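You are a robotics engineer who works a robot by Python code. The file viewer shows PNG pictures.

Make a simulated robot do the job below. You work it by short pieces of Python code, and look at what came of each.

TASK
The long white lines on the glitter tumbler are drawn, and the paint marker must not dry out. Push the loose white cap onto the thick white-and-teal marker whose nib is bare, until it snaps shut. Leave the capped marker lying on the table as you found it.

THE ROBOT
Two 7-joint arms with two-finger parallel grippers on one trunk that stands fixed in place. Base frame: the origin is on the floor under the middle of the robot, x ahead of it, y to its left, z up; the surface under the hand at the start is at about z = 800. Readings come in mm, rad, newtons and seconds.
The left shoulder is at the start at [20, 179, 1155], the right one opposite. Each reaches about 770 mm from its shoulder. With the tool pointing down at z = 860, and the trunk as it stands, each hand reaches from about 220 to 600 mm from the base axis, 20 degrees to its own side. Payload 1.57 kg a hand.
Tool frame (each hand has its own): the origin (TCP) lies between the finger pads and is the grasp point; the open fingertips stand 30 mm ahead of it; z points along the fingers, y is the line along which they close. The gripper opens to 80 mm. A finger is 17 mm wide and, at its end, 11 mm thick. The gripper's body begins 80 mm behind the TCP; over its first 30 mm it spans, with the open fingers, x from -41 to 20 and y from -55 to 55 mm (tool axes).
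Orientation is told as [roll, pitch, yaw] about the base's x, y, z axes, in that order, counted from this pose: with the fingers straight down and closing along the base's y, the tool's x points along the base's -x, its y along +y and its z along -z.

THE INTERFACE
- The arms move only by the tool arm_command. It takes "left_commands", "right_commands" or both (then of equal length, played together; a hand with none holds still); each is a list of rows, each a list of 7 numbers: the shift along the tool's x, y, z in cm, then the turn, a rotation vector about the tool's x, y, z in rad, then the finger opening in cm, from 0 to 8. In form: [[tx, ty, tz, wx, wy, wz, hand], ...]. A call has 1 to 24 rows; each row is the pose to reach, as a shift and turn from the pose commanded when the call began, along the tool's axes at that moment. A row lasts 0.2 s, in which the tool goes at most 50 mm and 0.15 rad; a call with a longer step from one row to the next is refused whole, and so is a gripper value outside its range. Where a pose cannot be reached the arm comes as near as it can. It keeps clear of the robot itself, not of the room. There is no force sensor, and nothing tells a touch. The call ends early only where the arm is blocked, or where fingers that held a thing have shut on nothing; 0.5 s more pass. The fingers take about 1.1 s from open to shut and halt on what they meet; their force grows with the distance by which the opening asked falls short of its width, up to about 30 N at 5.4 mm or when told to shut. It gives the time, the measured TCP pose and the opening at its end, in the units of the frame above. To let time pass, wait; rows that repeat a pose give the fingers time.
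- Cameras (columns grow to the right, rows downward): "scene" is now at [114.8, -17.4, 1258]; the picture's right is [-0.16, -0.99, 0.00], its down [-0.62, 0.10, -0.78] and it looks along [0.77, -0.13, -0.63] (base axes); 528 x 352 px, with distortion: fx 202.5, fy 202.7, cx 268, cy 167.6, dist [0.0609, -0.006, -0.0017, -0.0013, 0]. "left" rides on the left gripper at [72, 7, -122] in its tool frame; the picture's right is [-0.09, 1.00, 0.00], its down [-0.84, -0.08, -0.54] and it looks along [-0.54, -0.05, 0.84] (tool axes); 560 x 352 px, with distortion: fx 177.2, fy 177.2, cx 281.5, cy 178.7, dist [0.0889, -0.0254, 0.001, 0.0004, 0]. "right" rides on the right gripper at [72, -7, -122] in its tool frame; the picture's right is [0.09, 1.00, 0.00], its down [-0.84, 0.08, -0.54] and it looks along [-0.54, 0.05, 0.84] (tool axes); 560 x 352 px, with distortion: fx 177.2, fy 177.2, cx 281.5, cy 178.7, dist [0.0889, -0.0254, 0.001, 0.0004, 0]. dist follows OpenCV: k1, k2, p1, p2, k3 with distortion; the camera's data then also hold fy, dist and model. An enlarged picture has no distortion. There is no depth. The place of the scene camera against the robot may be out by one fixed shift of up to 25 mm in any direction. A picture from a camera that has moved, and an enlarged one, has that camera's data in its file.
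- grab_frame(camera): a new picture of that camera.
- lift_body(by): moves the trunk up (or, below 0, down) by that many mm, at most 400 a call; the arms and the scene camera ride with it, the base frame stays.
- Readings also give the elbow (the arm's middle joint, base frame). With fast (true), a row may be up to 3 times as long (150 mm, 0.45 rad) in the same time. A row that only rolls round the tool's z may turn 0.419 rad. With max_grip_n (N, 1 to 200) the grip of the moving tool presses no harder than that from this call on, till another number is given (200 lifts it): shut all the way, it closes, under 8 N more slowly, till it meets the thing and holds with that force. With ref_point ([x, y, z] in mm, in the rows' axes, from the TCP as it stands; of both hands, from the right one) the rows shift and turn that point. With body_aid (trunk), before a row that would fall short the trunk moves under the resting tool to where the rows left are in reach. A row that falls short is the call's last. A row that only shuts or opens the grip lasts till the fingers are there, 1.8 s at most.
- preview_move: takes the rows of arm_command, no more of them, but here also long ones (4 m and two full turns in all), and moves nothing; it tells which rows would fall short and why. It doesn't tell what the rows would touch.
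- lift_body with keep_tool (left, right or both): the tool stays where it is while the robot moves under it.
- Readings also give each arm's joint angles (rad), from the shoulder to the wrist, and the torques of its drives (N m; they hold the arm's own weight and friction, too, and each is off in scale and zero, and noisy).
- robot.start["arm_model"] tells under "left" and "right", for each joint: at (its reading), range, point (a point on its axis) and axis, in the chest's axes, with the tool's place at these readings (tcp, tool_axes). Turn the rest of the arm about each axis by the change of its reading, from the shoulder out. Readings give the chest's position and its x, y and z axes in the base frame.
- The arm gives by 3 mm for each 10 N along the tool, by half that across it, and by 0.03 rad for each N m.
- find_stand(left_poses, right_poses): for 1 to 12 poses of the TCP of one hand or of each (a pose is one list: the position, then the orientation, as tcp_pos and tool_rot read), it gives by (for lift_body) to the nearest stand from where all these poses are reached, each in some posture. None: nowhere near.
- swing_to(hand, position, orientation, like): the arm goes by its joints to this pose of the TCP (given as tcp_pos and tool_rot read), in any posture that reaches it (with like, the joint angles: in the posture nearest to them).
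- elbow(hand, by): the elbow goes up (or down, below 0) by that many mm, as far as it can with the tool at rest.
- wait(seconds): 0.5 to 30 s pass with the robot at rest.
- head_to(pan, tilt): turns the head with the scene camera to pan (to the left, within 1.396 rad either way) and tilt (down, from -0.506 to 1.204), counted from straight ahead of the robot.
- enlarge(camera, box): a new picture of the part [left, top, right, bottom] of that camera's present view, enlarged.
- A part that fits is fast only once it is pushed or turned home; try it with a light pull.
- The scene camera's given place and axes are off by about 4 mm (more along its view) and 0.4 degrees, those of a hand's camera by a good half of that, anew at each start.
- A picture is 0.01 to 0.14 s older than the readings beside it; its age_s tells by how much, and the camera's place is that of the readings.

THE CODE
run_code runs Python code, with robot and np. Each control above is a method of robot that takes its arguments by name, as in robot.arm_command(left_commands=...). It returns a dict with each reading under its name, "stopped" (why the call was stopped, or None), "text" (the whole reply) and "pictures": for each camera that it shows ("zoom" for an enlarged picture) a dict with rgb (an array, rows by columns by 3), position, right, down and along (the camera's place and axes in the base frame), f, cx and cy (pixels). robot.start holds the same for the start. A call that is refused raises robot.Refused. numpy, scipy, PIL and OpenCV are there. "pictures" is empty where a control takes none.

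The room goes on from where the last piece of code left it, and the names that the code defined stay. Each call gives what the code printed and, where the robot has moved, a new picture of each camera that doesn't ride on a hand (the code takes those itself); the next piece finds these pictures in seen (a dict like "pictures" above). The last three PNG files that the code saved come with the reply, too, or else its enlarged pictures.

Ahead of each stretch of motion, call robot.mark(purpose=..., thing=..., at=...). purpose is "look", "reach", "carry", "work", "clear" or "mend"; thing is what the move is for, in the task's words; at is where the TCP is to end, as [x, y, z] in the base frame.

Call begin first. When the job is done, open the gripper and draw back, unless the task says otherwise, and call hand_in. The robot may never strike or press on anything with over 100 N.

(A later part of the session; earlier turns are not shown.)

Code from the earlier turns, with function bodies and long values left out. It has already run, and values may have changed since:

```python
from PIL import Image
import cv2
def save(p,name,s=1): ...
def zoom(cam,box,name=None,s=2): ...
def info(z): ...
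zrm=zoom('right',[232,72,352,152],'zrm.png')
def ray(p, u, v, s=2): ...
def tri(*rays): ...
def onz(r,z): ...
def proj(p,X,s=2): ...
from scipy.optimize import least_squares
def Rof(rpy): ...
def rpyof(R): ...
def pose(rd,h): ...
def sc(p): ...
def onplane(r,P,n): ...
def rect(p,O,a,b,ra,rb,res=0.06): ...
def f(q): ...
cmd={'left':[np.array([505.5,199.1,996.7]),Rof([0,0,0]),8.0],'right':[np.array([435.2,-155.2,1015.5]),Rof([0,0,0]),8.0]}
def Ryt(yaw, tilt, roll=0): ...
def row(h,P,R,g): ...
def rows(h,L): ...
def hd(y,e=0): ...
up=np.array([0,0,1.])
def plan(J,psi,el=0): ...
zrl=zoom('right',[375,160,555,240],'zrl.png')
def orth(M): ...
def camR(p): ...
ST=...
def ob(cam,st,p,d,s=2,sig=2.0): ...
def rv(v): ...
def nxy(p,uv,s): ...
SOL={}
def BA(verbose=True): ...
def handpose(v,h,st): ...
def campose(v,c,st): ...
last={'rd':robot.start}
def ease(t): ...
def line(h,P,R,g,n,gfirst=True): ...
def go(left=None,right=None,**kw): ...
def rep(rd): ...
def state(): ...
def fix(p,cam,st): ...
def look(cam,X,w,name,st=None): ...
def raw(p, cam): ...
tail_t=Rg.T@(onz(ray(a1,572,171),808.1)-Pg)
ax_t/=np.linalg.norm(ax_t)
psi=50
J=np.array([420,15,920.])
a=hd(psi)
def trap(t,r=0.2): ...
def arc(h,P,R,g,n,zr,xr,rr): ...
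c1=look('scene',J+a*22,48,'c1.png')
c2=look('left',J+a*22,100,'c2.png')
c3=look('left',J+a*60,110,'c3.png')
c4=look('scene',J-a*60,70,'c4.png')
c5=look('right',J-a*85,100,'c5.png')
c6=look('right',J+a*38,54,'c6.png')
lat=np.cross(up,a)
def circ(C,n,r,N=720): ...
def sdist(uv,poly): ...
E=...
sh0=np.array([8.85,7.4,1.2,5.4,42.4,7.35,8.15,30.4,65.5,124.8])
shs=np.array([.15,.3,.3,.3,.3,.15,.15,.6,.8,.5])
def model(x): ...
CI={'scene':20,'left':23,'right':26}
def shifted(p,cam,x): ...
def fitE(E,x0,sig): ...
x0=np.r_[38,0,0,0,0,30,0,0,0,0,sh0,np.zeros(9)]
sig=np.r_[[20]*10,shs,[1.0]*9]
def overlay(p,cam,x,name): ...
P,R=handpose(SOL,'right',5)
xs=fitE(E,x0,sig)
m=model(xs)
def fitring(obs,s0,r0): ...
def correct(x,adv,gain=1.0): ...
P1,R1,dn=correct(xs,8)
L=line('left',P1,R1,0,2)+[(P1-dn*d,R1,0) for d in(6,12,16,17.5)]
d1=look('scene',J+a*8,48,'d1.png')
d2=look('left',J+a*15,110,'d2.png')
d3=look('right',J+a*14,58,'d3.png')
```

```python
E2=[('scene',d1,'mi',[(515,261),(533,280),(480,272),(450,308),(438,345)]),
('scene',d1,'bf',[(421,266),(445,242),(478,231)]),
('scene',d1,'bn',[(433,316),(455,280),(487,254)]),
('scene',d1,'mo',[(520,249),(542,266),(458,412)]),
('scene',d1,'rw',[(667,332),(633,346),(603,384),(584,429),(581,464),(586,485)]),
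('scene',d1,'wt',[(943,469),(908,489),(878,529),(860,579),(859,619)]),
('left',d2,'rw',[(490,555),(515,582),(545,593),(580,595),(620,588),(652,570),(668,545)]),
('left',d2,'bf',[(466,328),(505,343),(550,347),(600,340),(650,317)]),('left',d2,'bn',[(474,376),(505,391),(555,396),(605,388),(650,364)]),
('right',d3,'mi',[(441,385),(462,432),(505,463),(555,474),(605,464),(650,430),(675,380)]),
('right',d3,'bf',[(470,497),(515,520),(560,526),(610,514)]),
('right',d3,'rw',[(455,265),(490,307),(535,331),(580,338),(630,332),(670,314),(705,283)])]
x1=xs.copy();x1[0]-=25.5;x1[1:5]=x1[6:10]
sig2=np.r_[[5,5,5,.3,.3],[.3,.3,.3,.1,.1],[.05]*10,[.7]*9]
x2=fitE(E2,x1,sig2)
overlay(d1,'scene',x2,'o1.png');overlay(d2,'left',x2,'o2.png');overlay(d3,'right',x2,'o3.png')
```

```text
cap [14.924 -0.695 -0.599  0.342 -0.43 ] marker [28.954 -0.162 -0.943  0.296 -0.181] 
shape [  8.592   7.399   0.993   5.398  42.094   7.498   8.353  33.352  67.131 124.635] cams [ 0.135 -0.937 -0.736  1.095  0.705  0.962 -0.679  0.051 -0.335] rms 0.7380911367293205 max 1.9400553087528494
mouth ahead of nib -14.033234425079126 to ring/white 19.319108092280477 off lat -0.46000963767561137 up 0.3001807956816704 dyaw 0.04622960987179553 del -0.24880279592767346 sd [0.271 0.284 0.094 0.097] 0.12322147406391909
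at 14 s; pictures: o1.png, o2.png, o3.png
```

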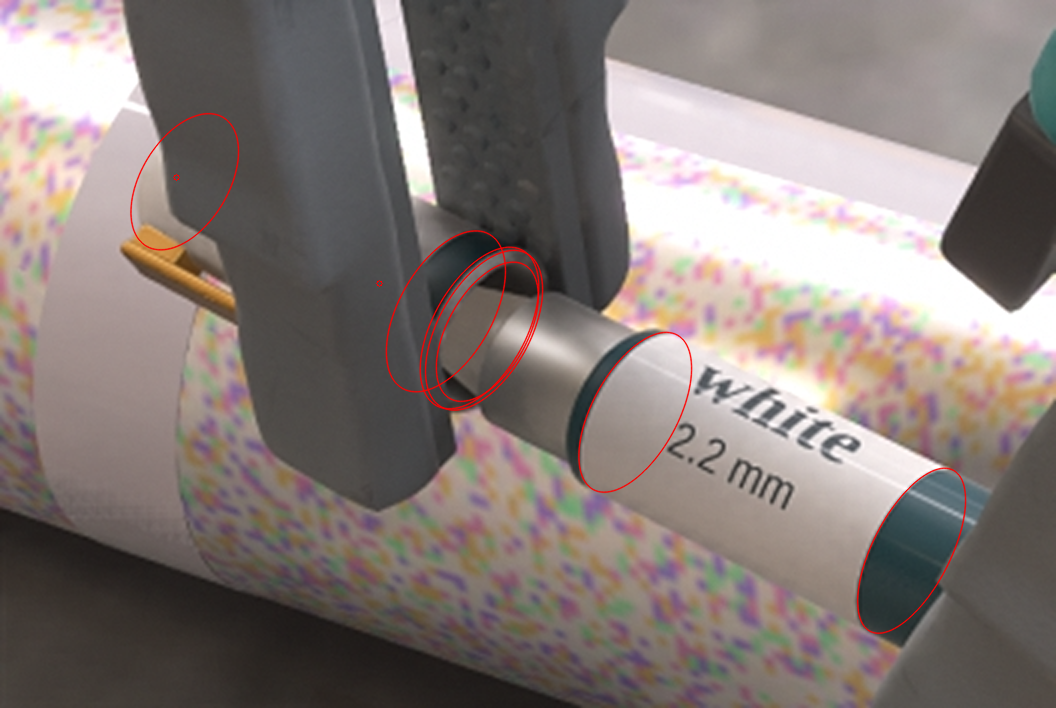

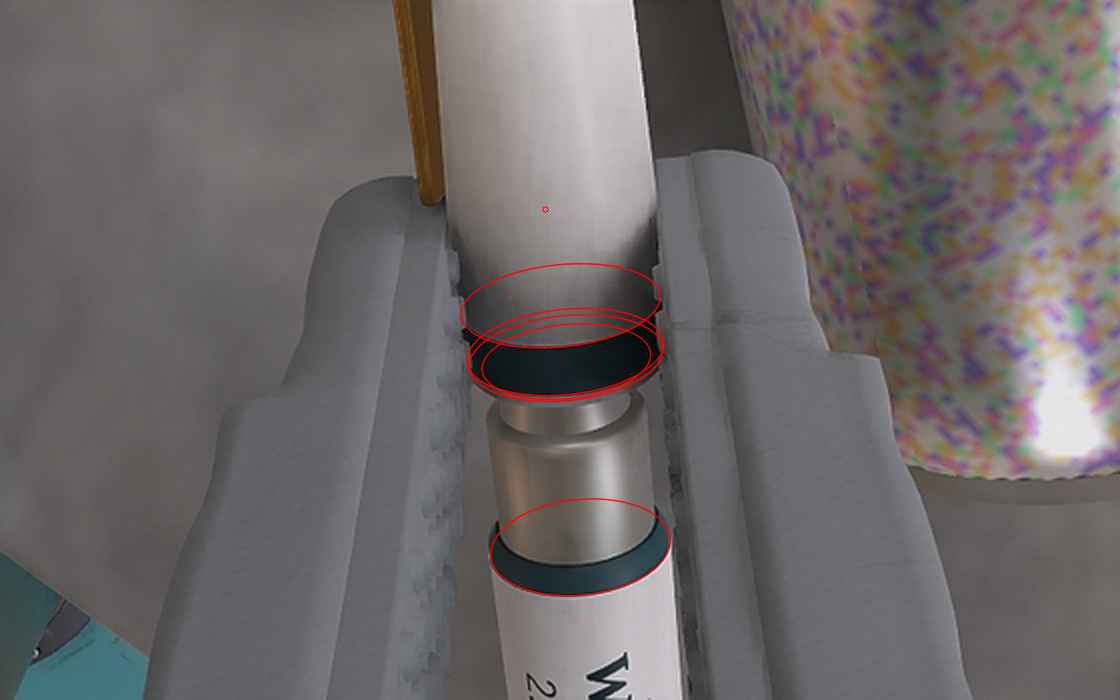

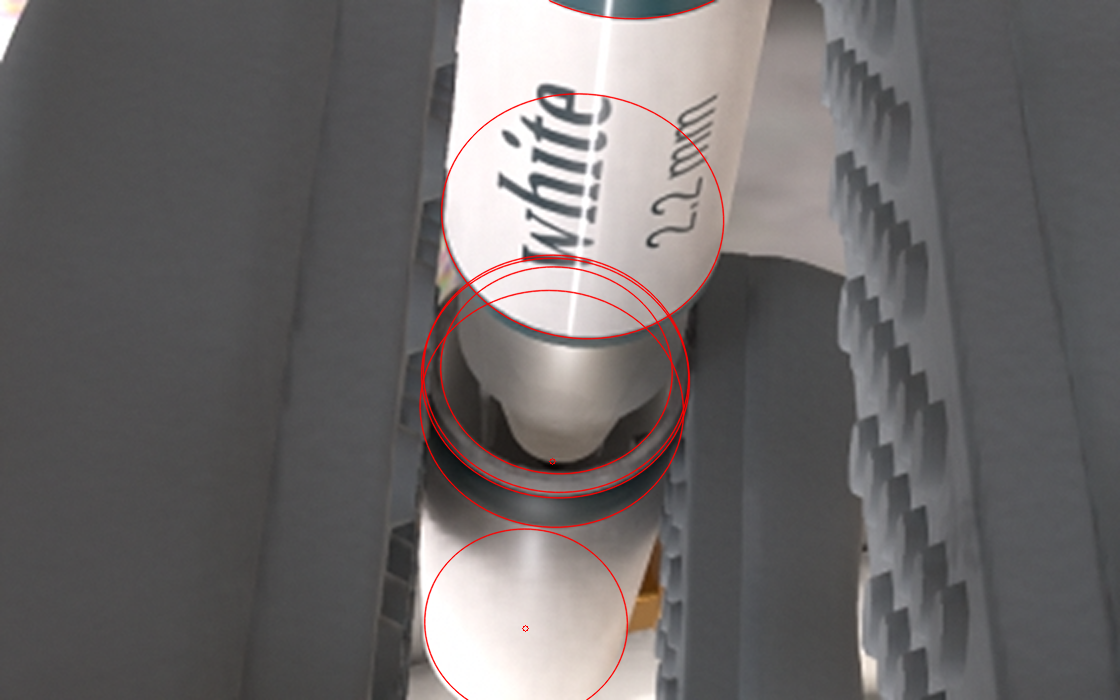

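```python
P1,R1,dn=correct(x2,3)
L=[(P1-dn*d,R1,0) for d in(0,3,6,9)]
robot.mark(purpose='work',thing='white cap onto the marker',at=[float(v) for v in L[-1][0]])
go(left=L);ADV=12
def views():
    k=state()
    for h in('left','right'):
        P,R=pose(last['rd'],h);e=P-cmd[h][0];print(h,'err along/lat/up',np.array([e@a,e@lat,e[2]]))
    return look('scene',J+a*8,48,'d1.png'),look('left',J+a*15,130,'d2.png'),look('right',J+a*8,58,'d3.png')
d1,d2,d3=views()
```

```text
t 15.3 stopped None chest [-0.1, -0.1, 1154.6]
left [425.3  21.4 941.1] [0.002, 0.049, -2.268] gap 15.8 err [1.017 0.626 0.015] [-0.006  0.002  0.001] 
   q [1.361, 0.344, -1.304, 1.602, 1.33, -1.792, -1.066] tau [12.7, -1.24, 5.42, 0.88, 0.07, 0.2, -0.06]
right [378.8 -35.9 943.2] [-0.001, -0.434, 0.874] gap 15.0 err [ 0.906 -0.72  -0.711] [-0.002  0.001  0.001] 
   q [1.415, 0.773, -1.477, 2.175, -1.894, 1.246, -2.59] tau [9.68, 0.1, 5.32, 0.28, -0.21, -0.26, 0.02]
left err along/lat/up [ 1.133 -0.377  0.015]
right err along/lat/up [ 0.031 -1.157 -0.711]
at 15 s; pictures: scene, d1.png, d2.png, d3.png
```

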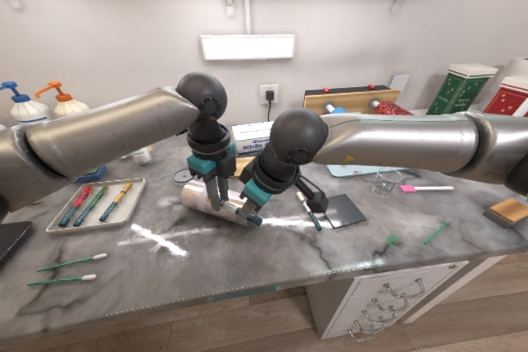

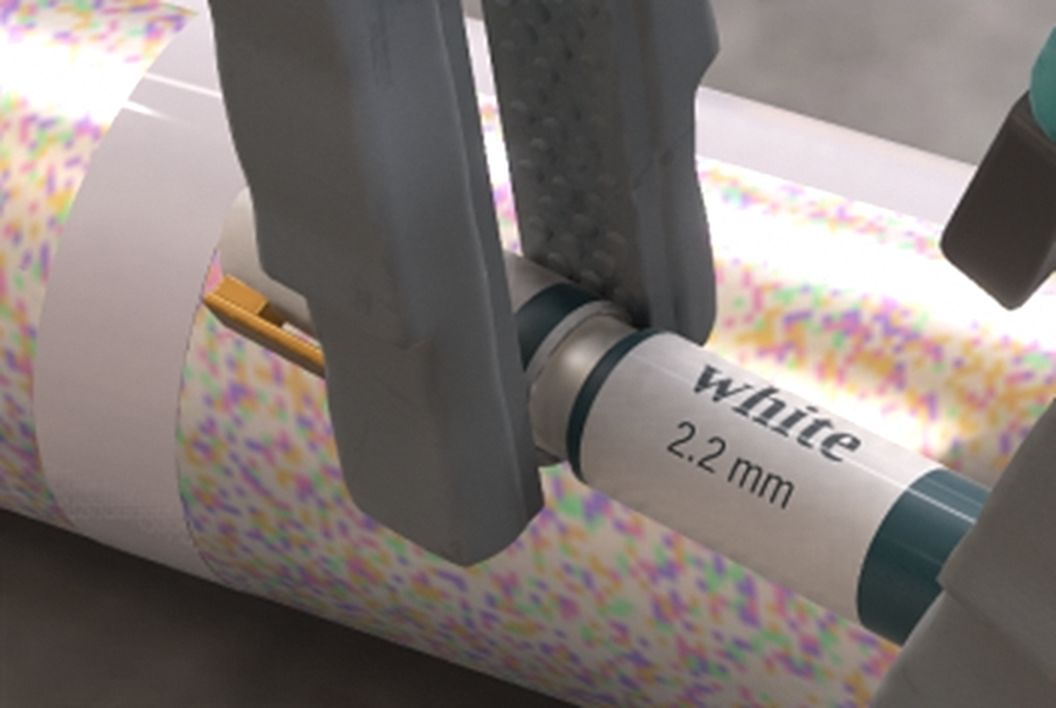

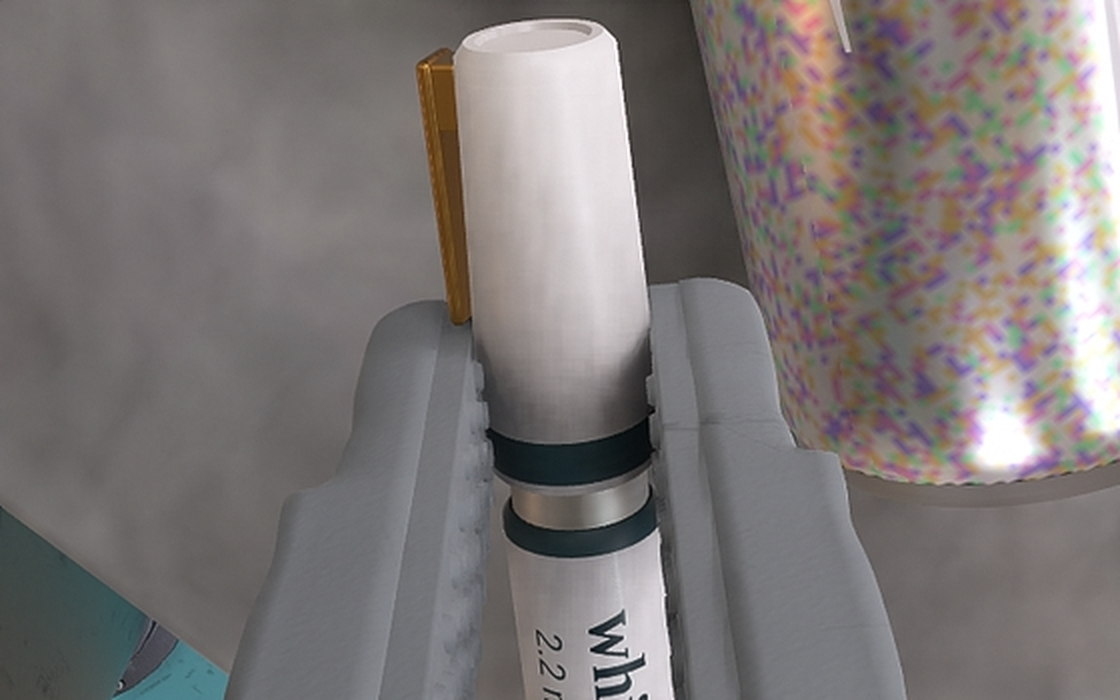

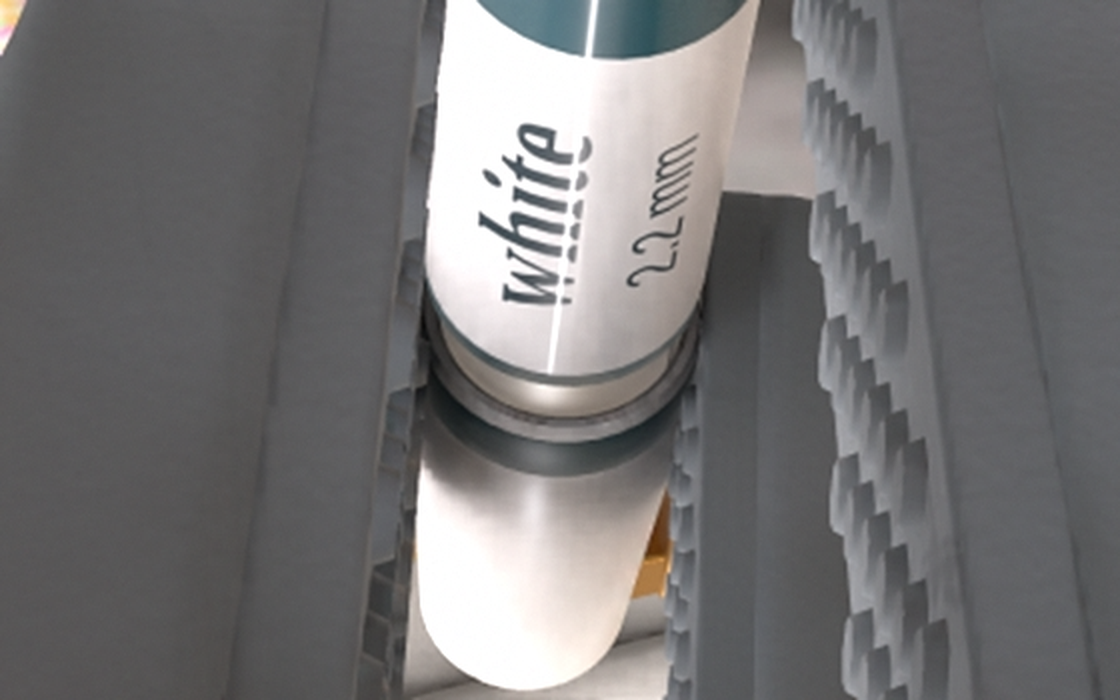

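```python
P2=cmd['left'][0].copy()
L=[(P2-dn*d,R1,0) for d in(2.5,5,7.5,9.5,11.5,13,13)]
robot.mark(purpose='work',thing='press the white cap home on the marker',at=[float(v) for v in L[-1][0]])
go(left=L)
d1,d2,d3=views()
```

```text
t 16.8 stopped None chest [-0.1, -0.1, 1154.7]
left [419.8  16.7 941.1] [0.0, 0.065, -2.258] gap 15.8 err [ 3.822  5.927 -0.026] [ 0.007 -0.007  0.011] 
   q [1.415, 0.34, -1.382, 1.616, 1.374, -1.745, -1.016] tau [12.06, -6.73, 6.62, 3.45, 2.38, 1.38, -0.11]
right [375.2 -38.  943.5] [0.001, -0.424, 0.871] gap 15.0 err [-2.694 -2.82  -0.411] [-0.009  0.009 -0.001] 
   q [1.417, 0.78, -1.477, 2.183, -1.887, 1.257, -2.588] tau [11.78, -2.02, 6.7, -0.14, -1.22, -1.95, -0.07]
left err along/lat/up [ 6.997  0.882 -0.026]
right err along/lat/up [-3.891  0.251 -0.411]
at 17 s; pictures: scene, d1.png, d2.png, d3.png
```

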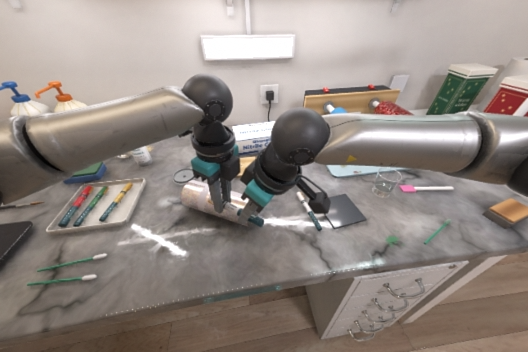

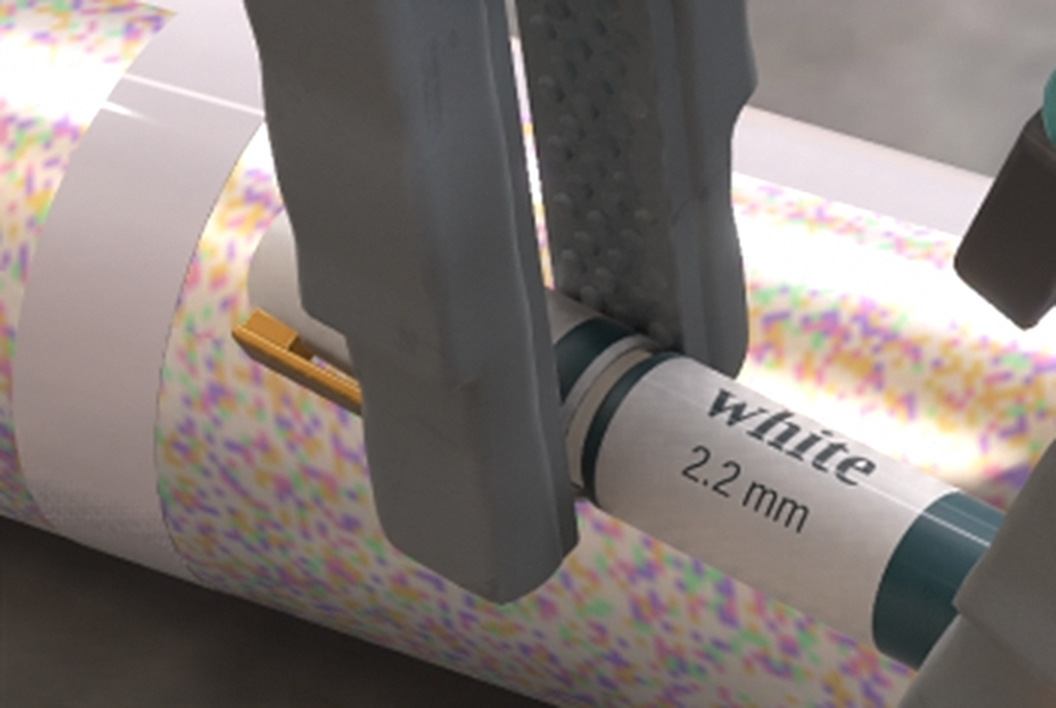

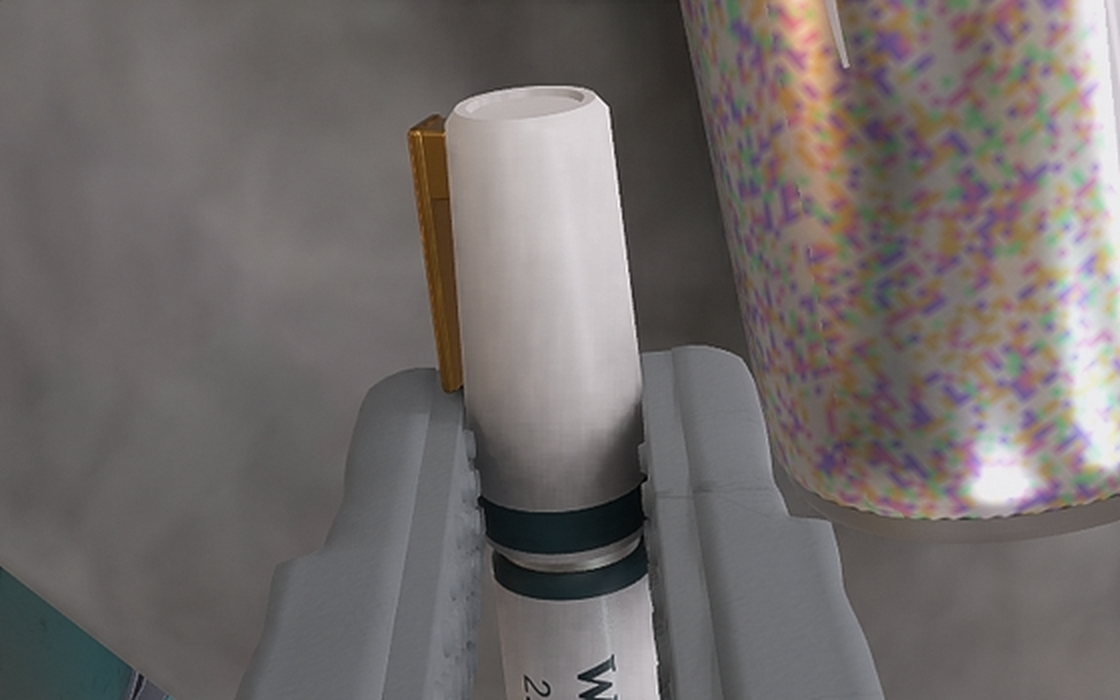

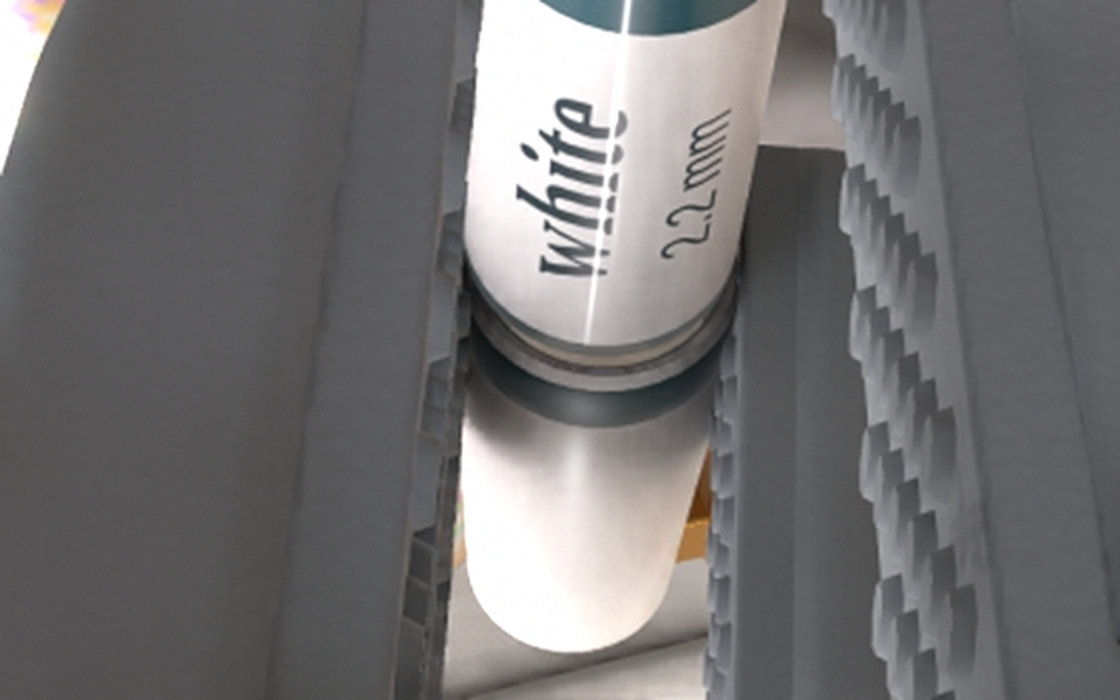

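```python
L=[(P2-dn*d,R1,0) for d in(15,17,19,21,23,23)]
pv=robot.preview_move(left_commands=rows('left',L+[(P2-dn*40,R1,0)]))['text'];print(pv)
robot.mark(purpose='work',thing='press the white cap home on the marker',at=[float(v) for v in L[-1][0]])
go(left=L)
d1,d2,d3=views()
```

```text
every row is in reach
t 18.1 stopped None chest [-0.1, -0.1, 1154.7]
left [416.5  12.2 940.4] [-0.001, 0.078, -2.249] gap 15.8 err [ 6.91   9.121 -0.757] [ 0.018 -0.014  0.02 ] 
   q [1.415, 0.326, -1.388, 1.628, 1.363, -1.756, -0.983] tau [10.21, -11.22, 7.35, 5.69, 4.48, 2.47, -0.11]
right [372.5 -40.4 943. ] [0.002, -0.409, 0.868] gap 15.0 err [-5.394 -5.22  -0.911] [-0.02   0.019 -0.004] 
   q [1.421, 0.784, -1.478, 2.189, -1.876, 1.269, -2.588] tau [12.99, -3.96, 9.43, -1.71, -2.35, -3.66, -0.07]
left err along/lat/up [11.429  0.569 -0.757]
right err along/lat/up [-7.465  0.777 -0.911]
at 18 s; pictures: scene, d1.png, d2.png, d3.png
```

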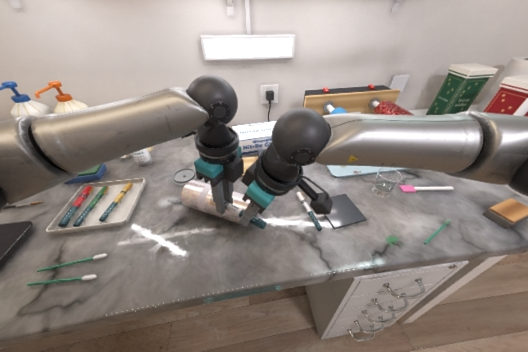

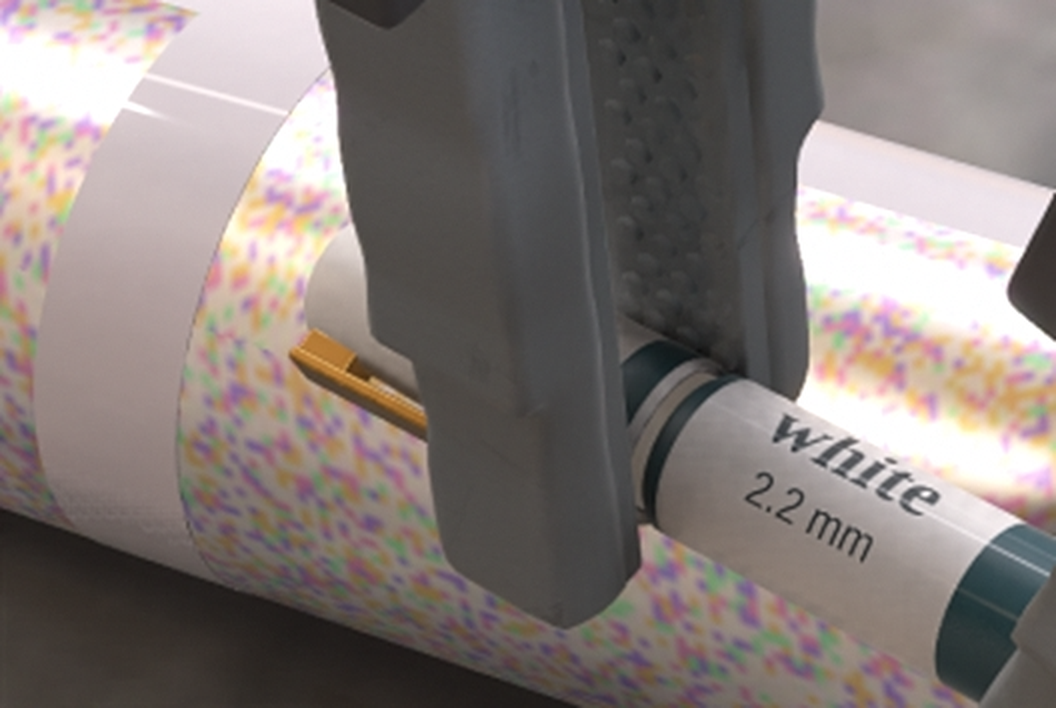

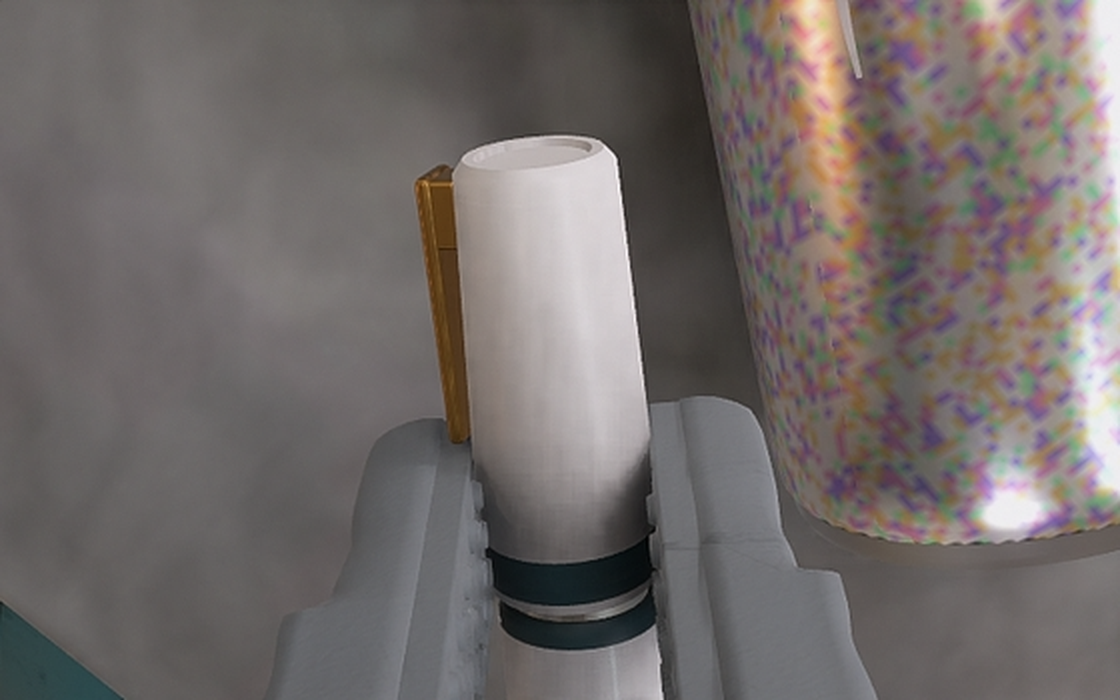

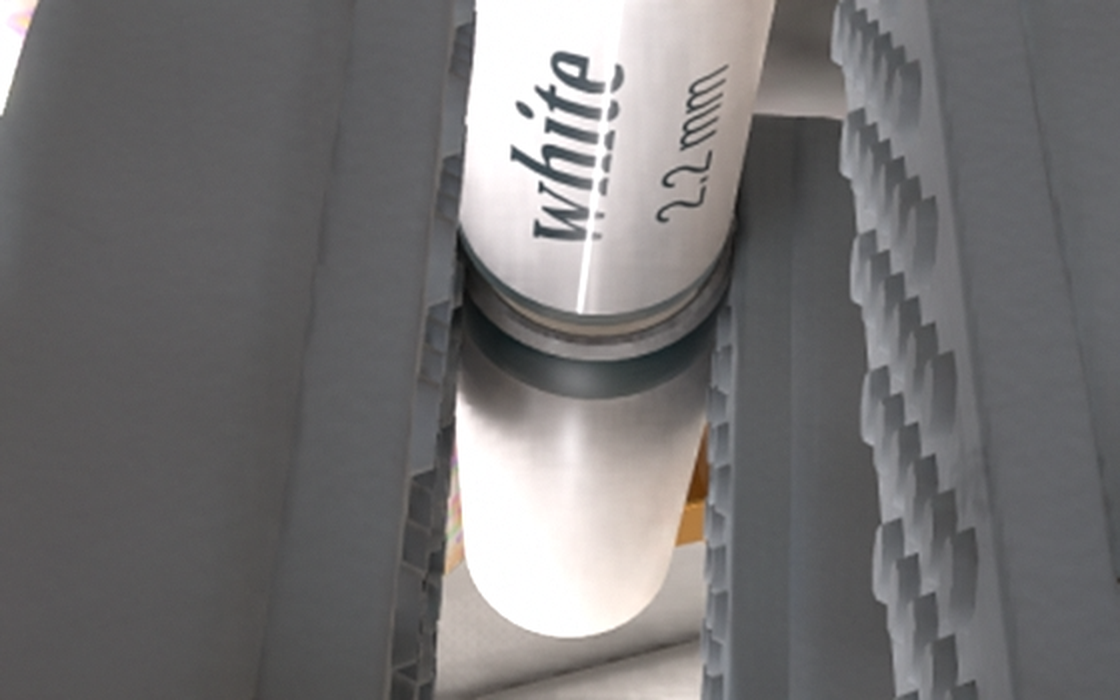

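```python
redj=onz(ray(fix(zrl,'right',0),952,422),813);thinj=onz(ray(fix(zrm,'right',0),235,582),812);print(redj,thinj)
e1=look('scene',redj,30,'e1.png');e2=look('left',redj,50,'e2.png')
Image.fromarray(zrm['rgb'][260:325,70:170]).resize((1000,650),Image.BICUBIC).save('e3.png')
```

```text
[610.833 422.557 813.   ] [ 488.714 -199.524  812.   ]
at 18 s; pictures: e1.png, e2.png, e3.png
```

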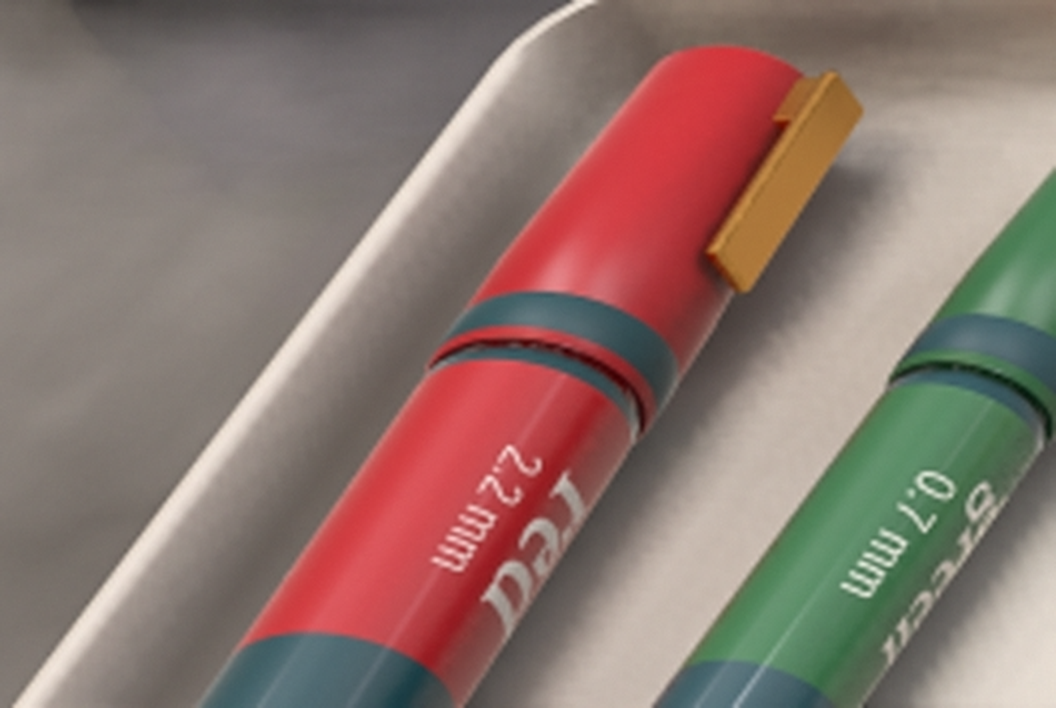

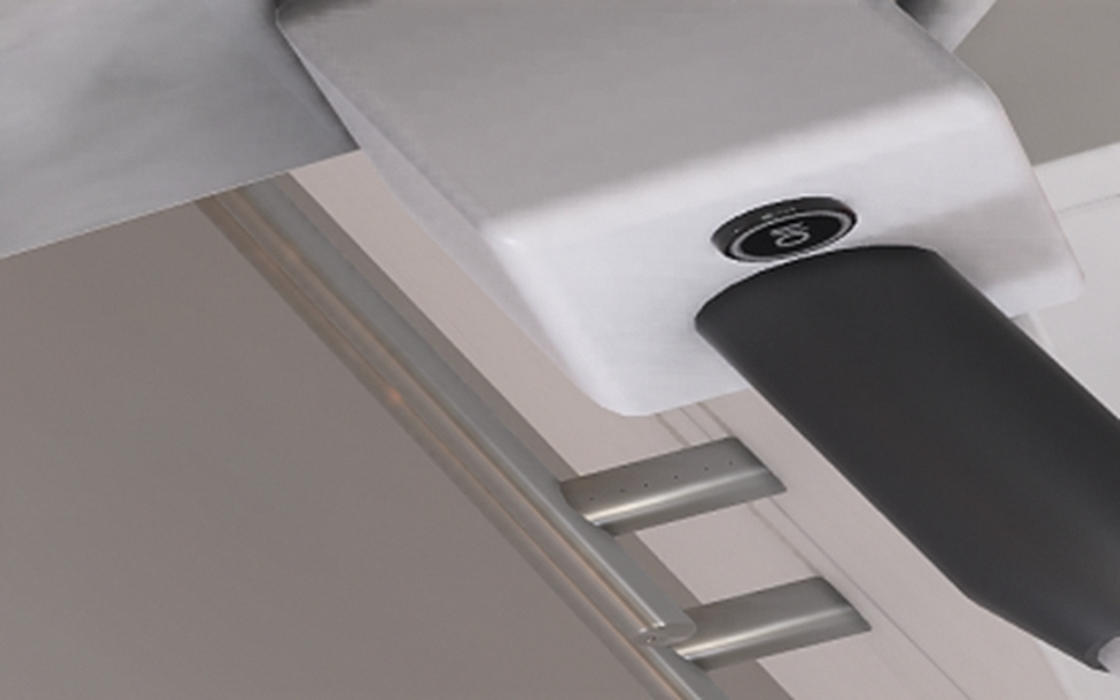

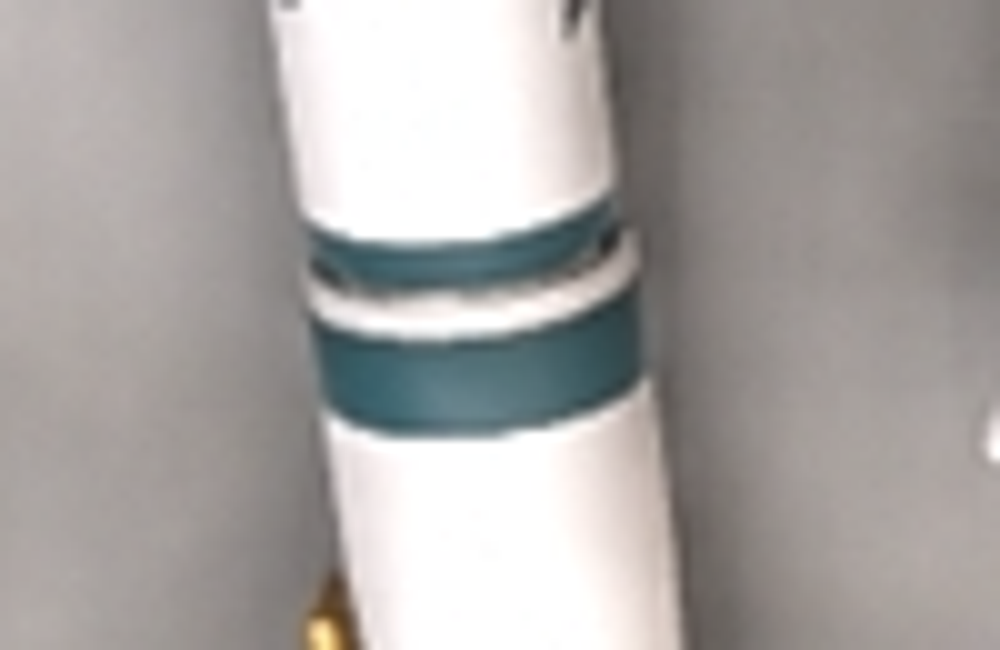

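```python
wl=np.array([0.024,-0.016,0.019]);wr=np.array([-0.018,0.018,-0.005])
gl_t=np.array([0,0,23.]);gr_t=np.array([0,0,26.]);PRb,RRb=cmd['right'][0].copy(),cmd['right'][1].copy()
def press(d,c):
    Rl_=rv(-wl*c)@R1;Pl_=P2-dn*d+R1@gl_t-Rl_@gl_t
    Rr2=rv(-wr*c)@RRb;Pr2=PRb+RRb@gr_t-Rr2@gr_t
    return (Pl_,Rl_,0),(Pr2,Rr2,0)
S=[press(d,c) for d,c in[(24,.5),(26,1.0),(28,1.2),(30,1.3),(31.5,1.35),(31.5,1.35)]]
robot.mark(purpose='work',thing='press the white cap home on the marker',at=[float(v) for v in S[-1][0][0]])
go(left=[s[0] for s in S],right=[s[1] for s in S])
d1,d2,d3=views()
```

```text
t 19.4 stopped None chest [-0.1, -0.1, 1154.7]
left [413.4   8.4 941.1] [0.003, 0.057, -2.27] gap 15.8 err [ 8.759 11.101 -0.116] [ 0.032 -0.025  0.025] 
   q [1.41, 0.325, -1.377, 1.63, 1.377, -1.751, -0.997] tau [8.32, -13.0, 6.74, 6.3, 5.49, 3.19, -0.13]
right [371.1 -43.7 939.7] [-0.001, -0.424, 0.876] gap 15.7 err [-6.285 -7.902 -3.821] [-0.034  0.031 -0.004] 
   q [1.408, 0.801, -1.48, 2.204, -1.895, 1.251, -2.592] tau [13.76, -4.72, 11.51, -2.03, -2.9, -4.84, -0.12]
left err along/lat/up [14.134  0.426 -0.116]
right err along/lat/up [-10.093  -0.265  -3.821]
at 19 s; pictures: scene, d1.png, d2.png, d3.png
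```

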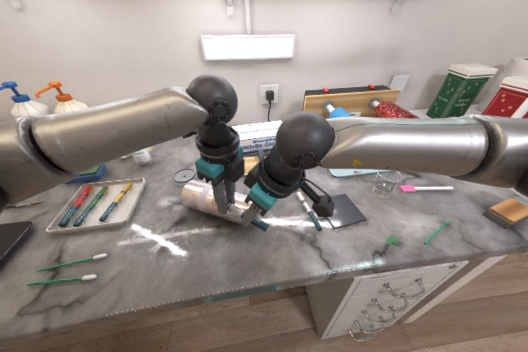

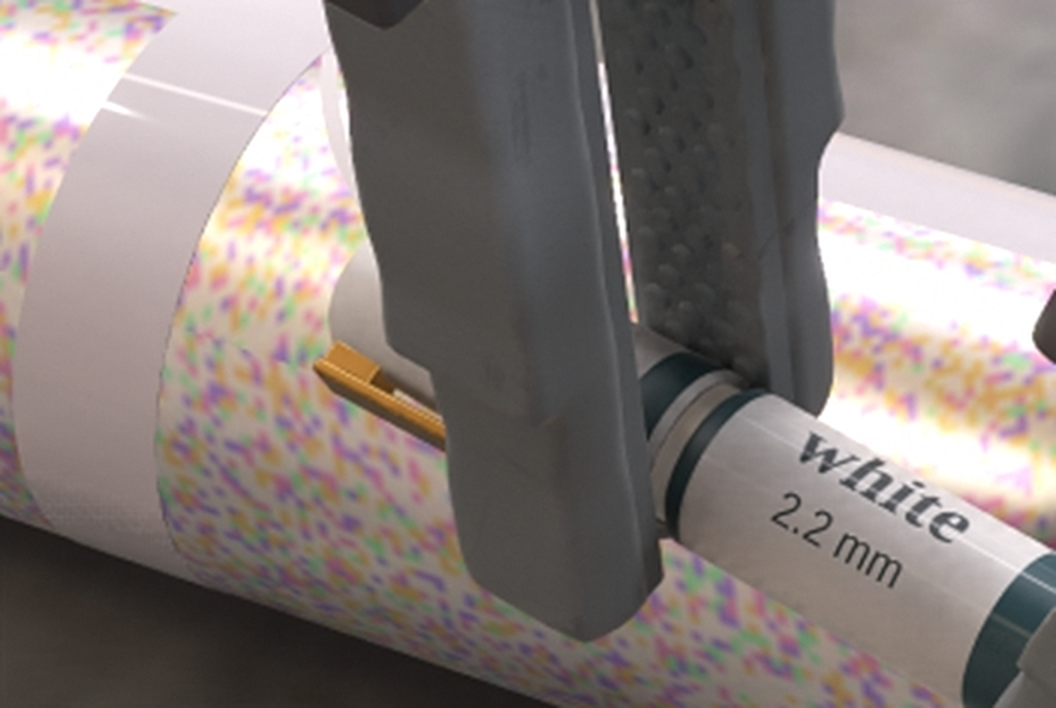

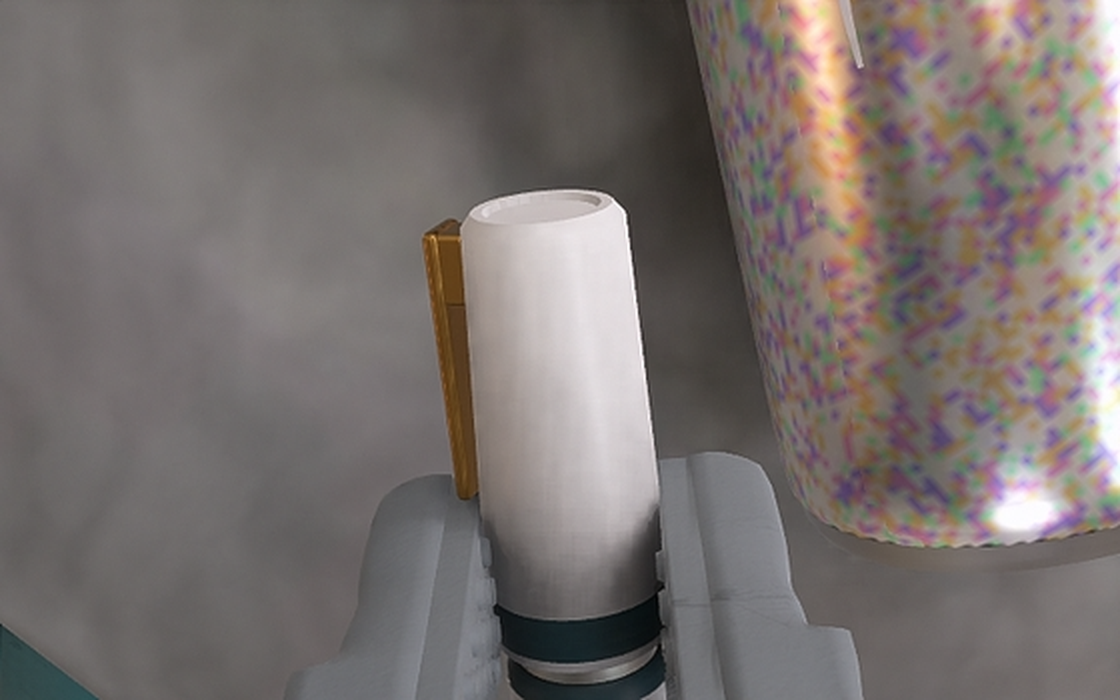

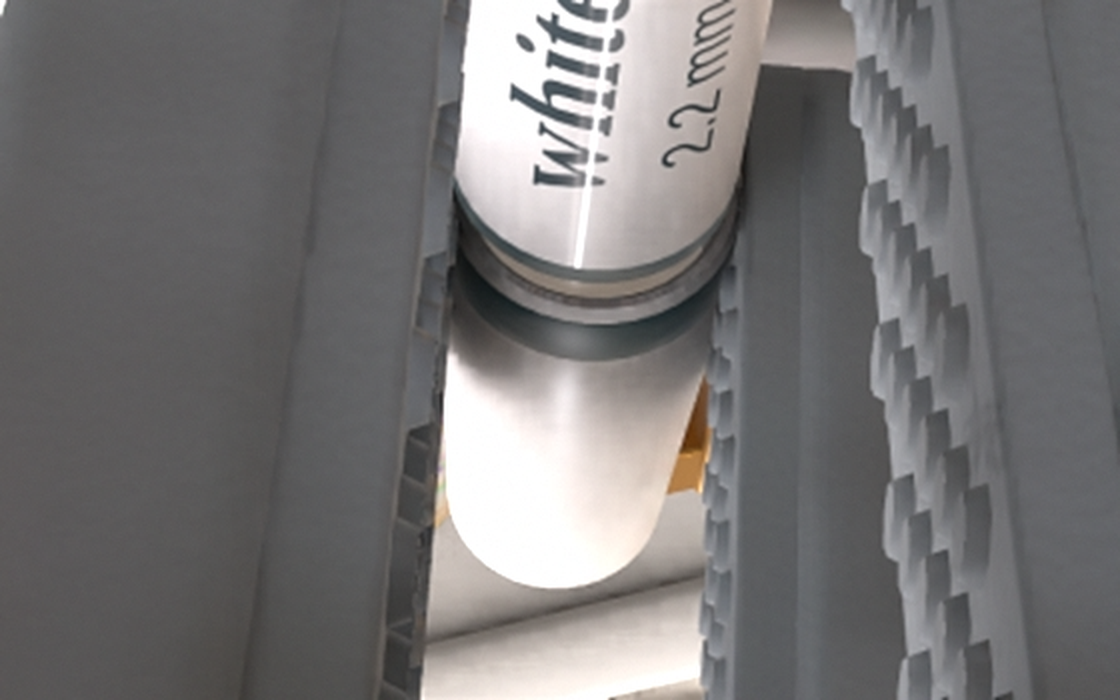

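```python
st=max(ST);P,R=handpose(SOL,'left',st);Mw=P+R@np.array([-6.5,0,22.6]);Pr_,Rr2=handpose(SOL,'right',st)
g1=look('scene',Mw-a*40,84,'g1.png');g2=look('left',Mw-a*4,64,'g2.png');g3=look('right',Pr_+Rr2@np.array([12,0,20]),130,'g3.png')
```

```text
at 19 s; pictures: g1.png, g2.png, g3.png
```

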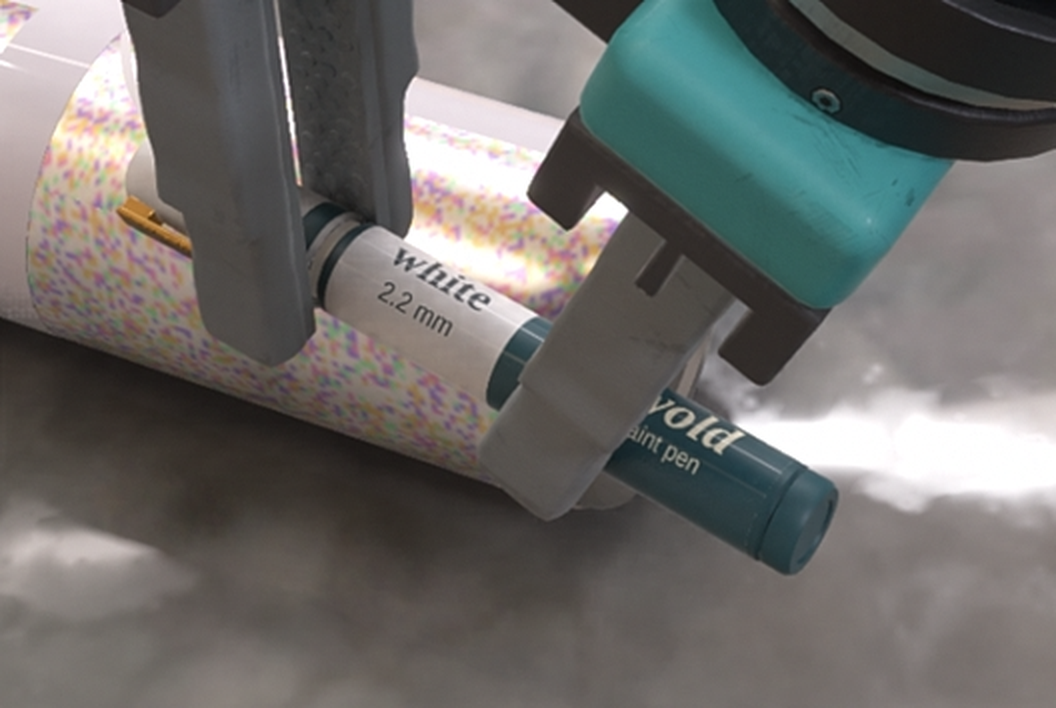

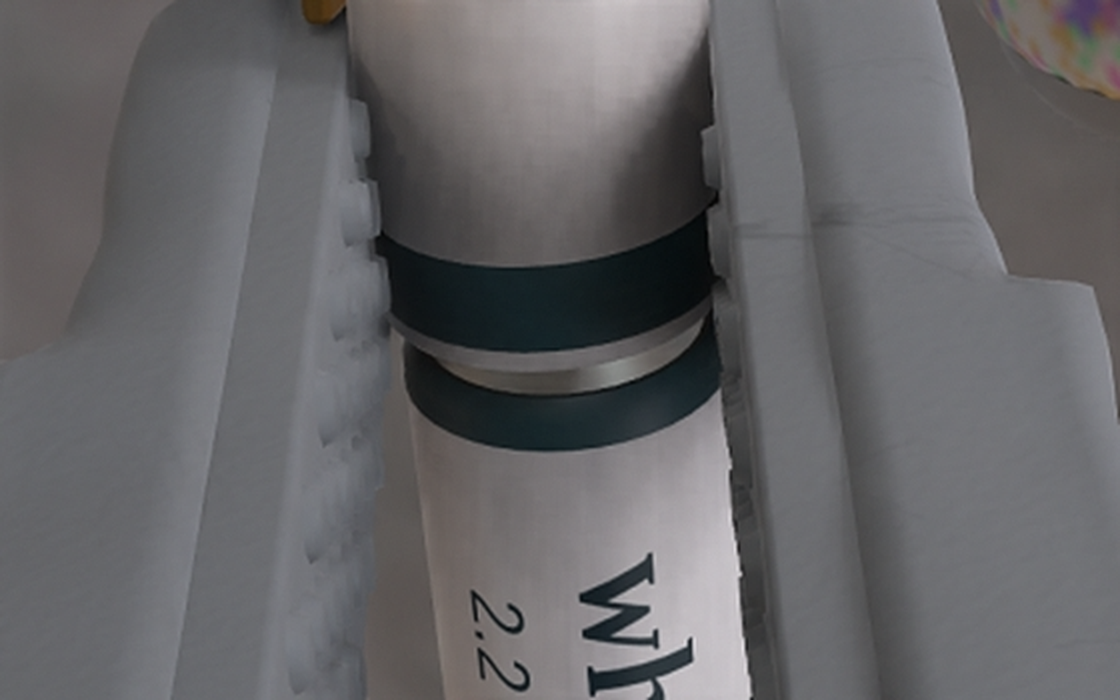

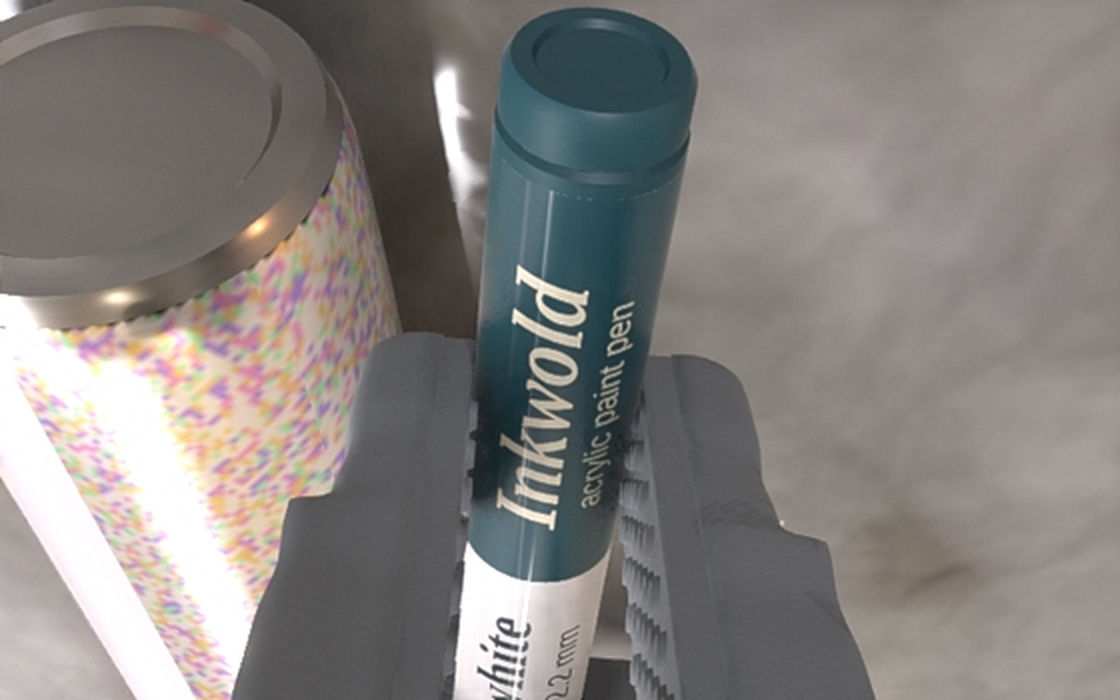

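```python
E3=[('scene',d1,'bf',[(640,382),(660,362),(689,351)]),
('scene',d1,'bn',[(648,437),(670,400),(700,375),(720,370)]),
('scene',d1,'rw',[(770,393),(737,405),(704,441),(684,485),(679,520),(683,542)]),
('scene',d1,'wt',[(1048,554),(1015,572),(983,612),(964,660),(962,695)]),
('scene',d1,'cr',[(330,315),(338,285),(355,258)]),
('scene',g1,'tail',[(816,529)]),
('left',g2,'rw',[(408,390),(440,426),(490,446),(550,451),(620,443),(680,419),(718,388)]),
('left',g2,'bf',[(384,236),(440,260),(510,267),(590,258),(660,233),(705,207)]),('left',g2,'bn',[(393,316),(450,344),(520,351),(600,343),(670,317),(708,291)]),
('left',d2,'ce',[(541,207)]),('left',d2,'cr',[(462,226),(627,213)]),
('right',d3,'bf',[(480,322),(530,352),(590,361),(650,349)]),
('right',d3,'cr',[(462,540),(505,577),(555,588),(605,577),(645,545)]),
('right',d3,'rw',[(462,200),(500,240),(545,263),(590,270),(640,264),(685,243),(720,212)]),
('right',g3,'tail',[(602,60)]),('right',g3,'wt',[(470,545),(500,572),(540,581),(580,574),(608,556)])]
x1=x2.copy();x1[0]=-11;x1[5]=17
sig3=np.r_[[20]*10,[.03]*10,[.8]*9]
x3=fitE(E3,x1,sig3)
def intool(x,st):
    m=model(x);P,R=handpose(SOL,'left',st);print('cap in tool',R.T@(m['mi'][0]-P-x[23:26]),R.T@m['mi'][1],'shoulder in left tool',R.T@(m['nib'][0]-m['rw'][1]*30.76-P-x[23:26]))
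    P,R=handpose(SOL,'right',st);t=R.T@(m['tail'][0]-P-x[26:29]);d=R.T@m['rw'][1];print('marker in tool',t,d,'crossing',t-d*t[0]/d[0],-t[0]/d[0]);return t,d
intool(xs,5);intool(x3,st)
overlay(d1,'scene',x3,'o1.png');overlay(g2,'left',x3,'o2.png')
```

```text
cap [-14.33   -0.043  -1.185   0.088   0.261] marker [14.619 -0.647  0.813 -0.433  3.696] 
shape [  8.595   7.399   0.983   5.422  42.08    7.501   8.351  33.357  67.121 124.64 ] cams [-0.714 -0.682 -0.015  1.011 -0.196  1.296  0.26   0.703 -1.392] rms 0.8884171959680276 max 2.227097542745751
mouth ahead of nib -29.020639873301356 to ring/white 4.33625566476897 off lat 0.3860230853514754 up -0.12706726534021162 dyaw 0.5204605022833951 del -3.435662631110733 sd [0.172 0.187 0.096 0.252] 0.18456718453001655
cap in tool [-6.751 -0.042 23.024] [ 0.999 -0.003  0.051] shoulder in left tool [-47.388   0.58   25.095]
marker in tool [36.884 -0.212  8.679] [-0.906  0.005  0.423] crossing [ 0.    -0.019 25.883] 40.69908738752792
cap in tool [-6.865 -0.108 23.227] [ 0.999 -0.003  0.052] shoulder in left tool [-8.608  0.267 23.113]
marker in tool [41.551  0.434  9.254] [-0.936 -0.011  0.352] crossing [ 0.    -0.032 24.87 ] 44.39092702413284
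at 19 s; pictures: o1.png, o2.png
```

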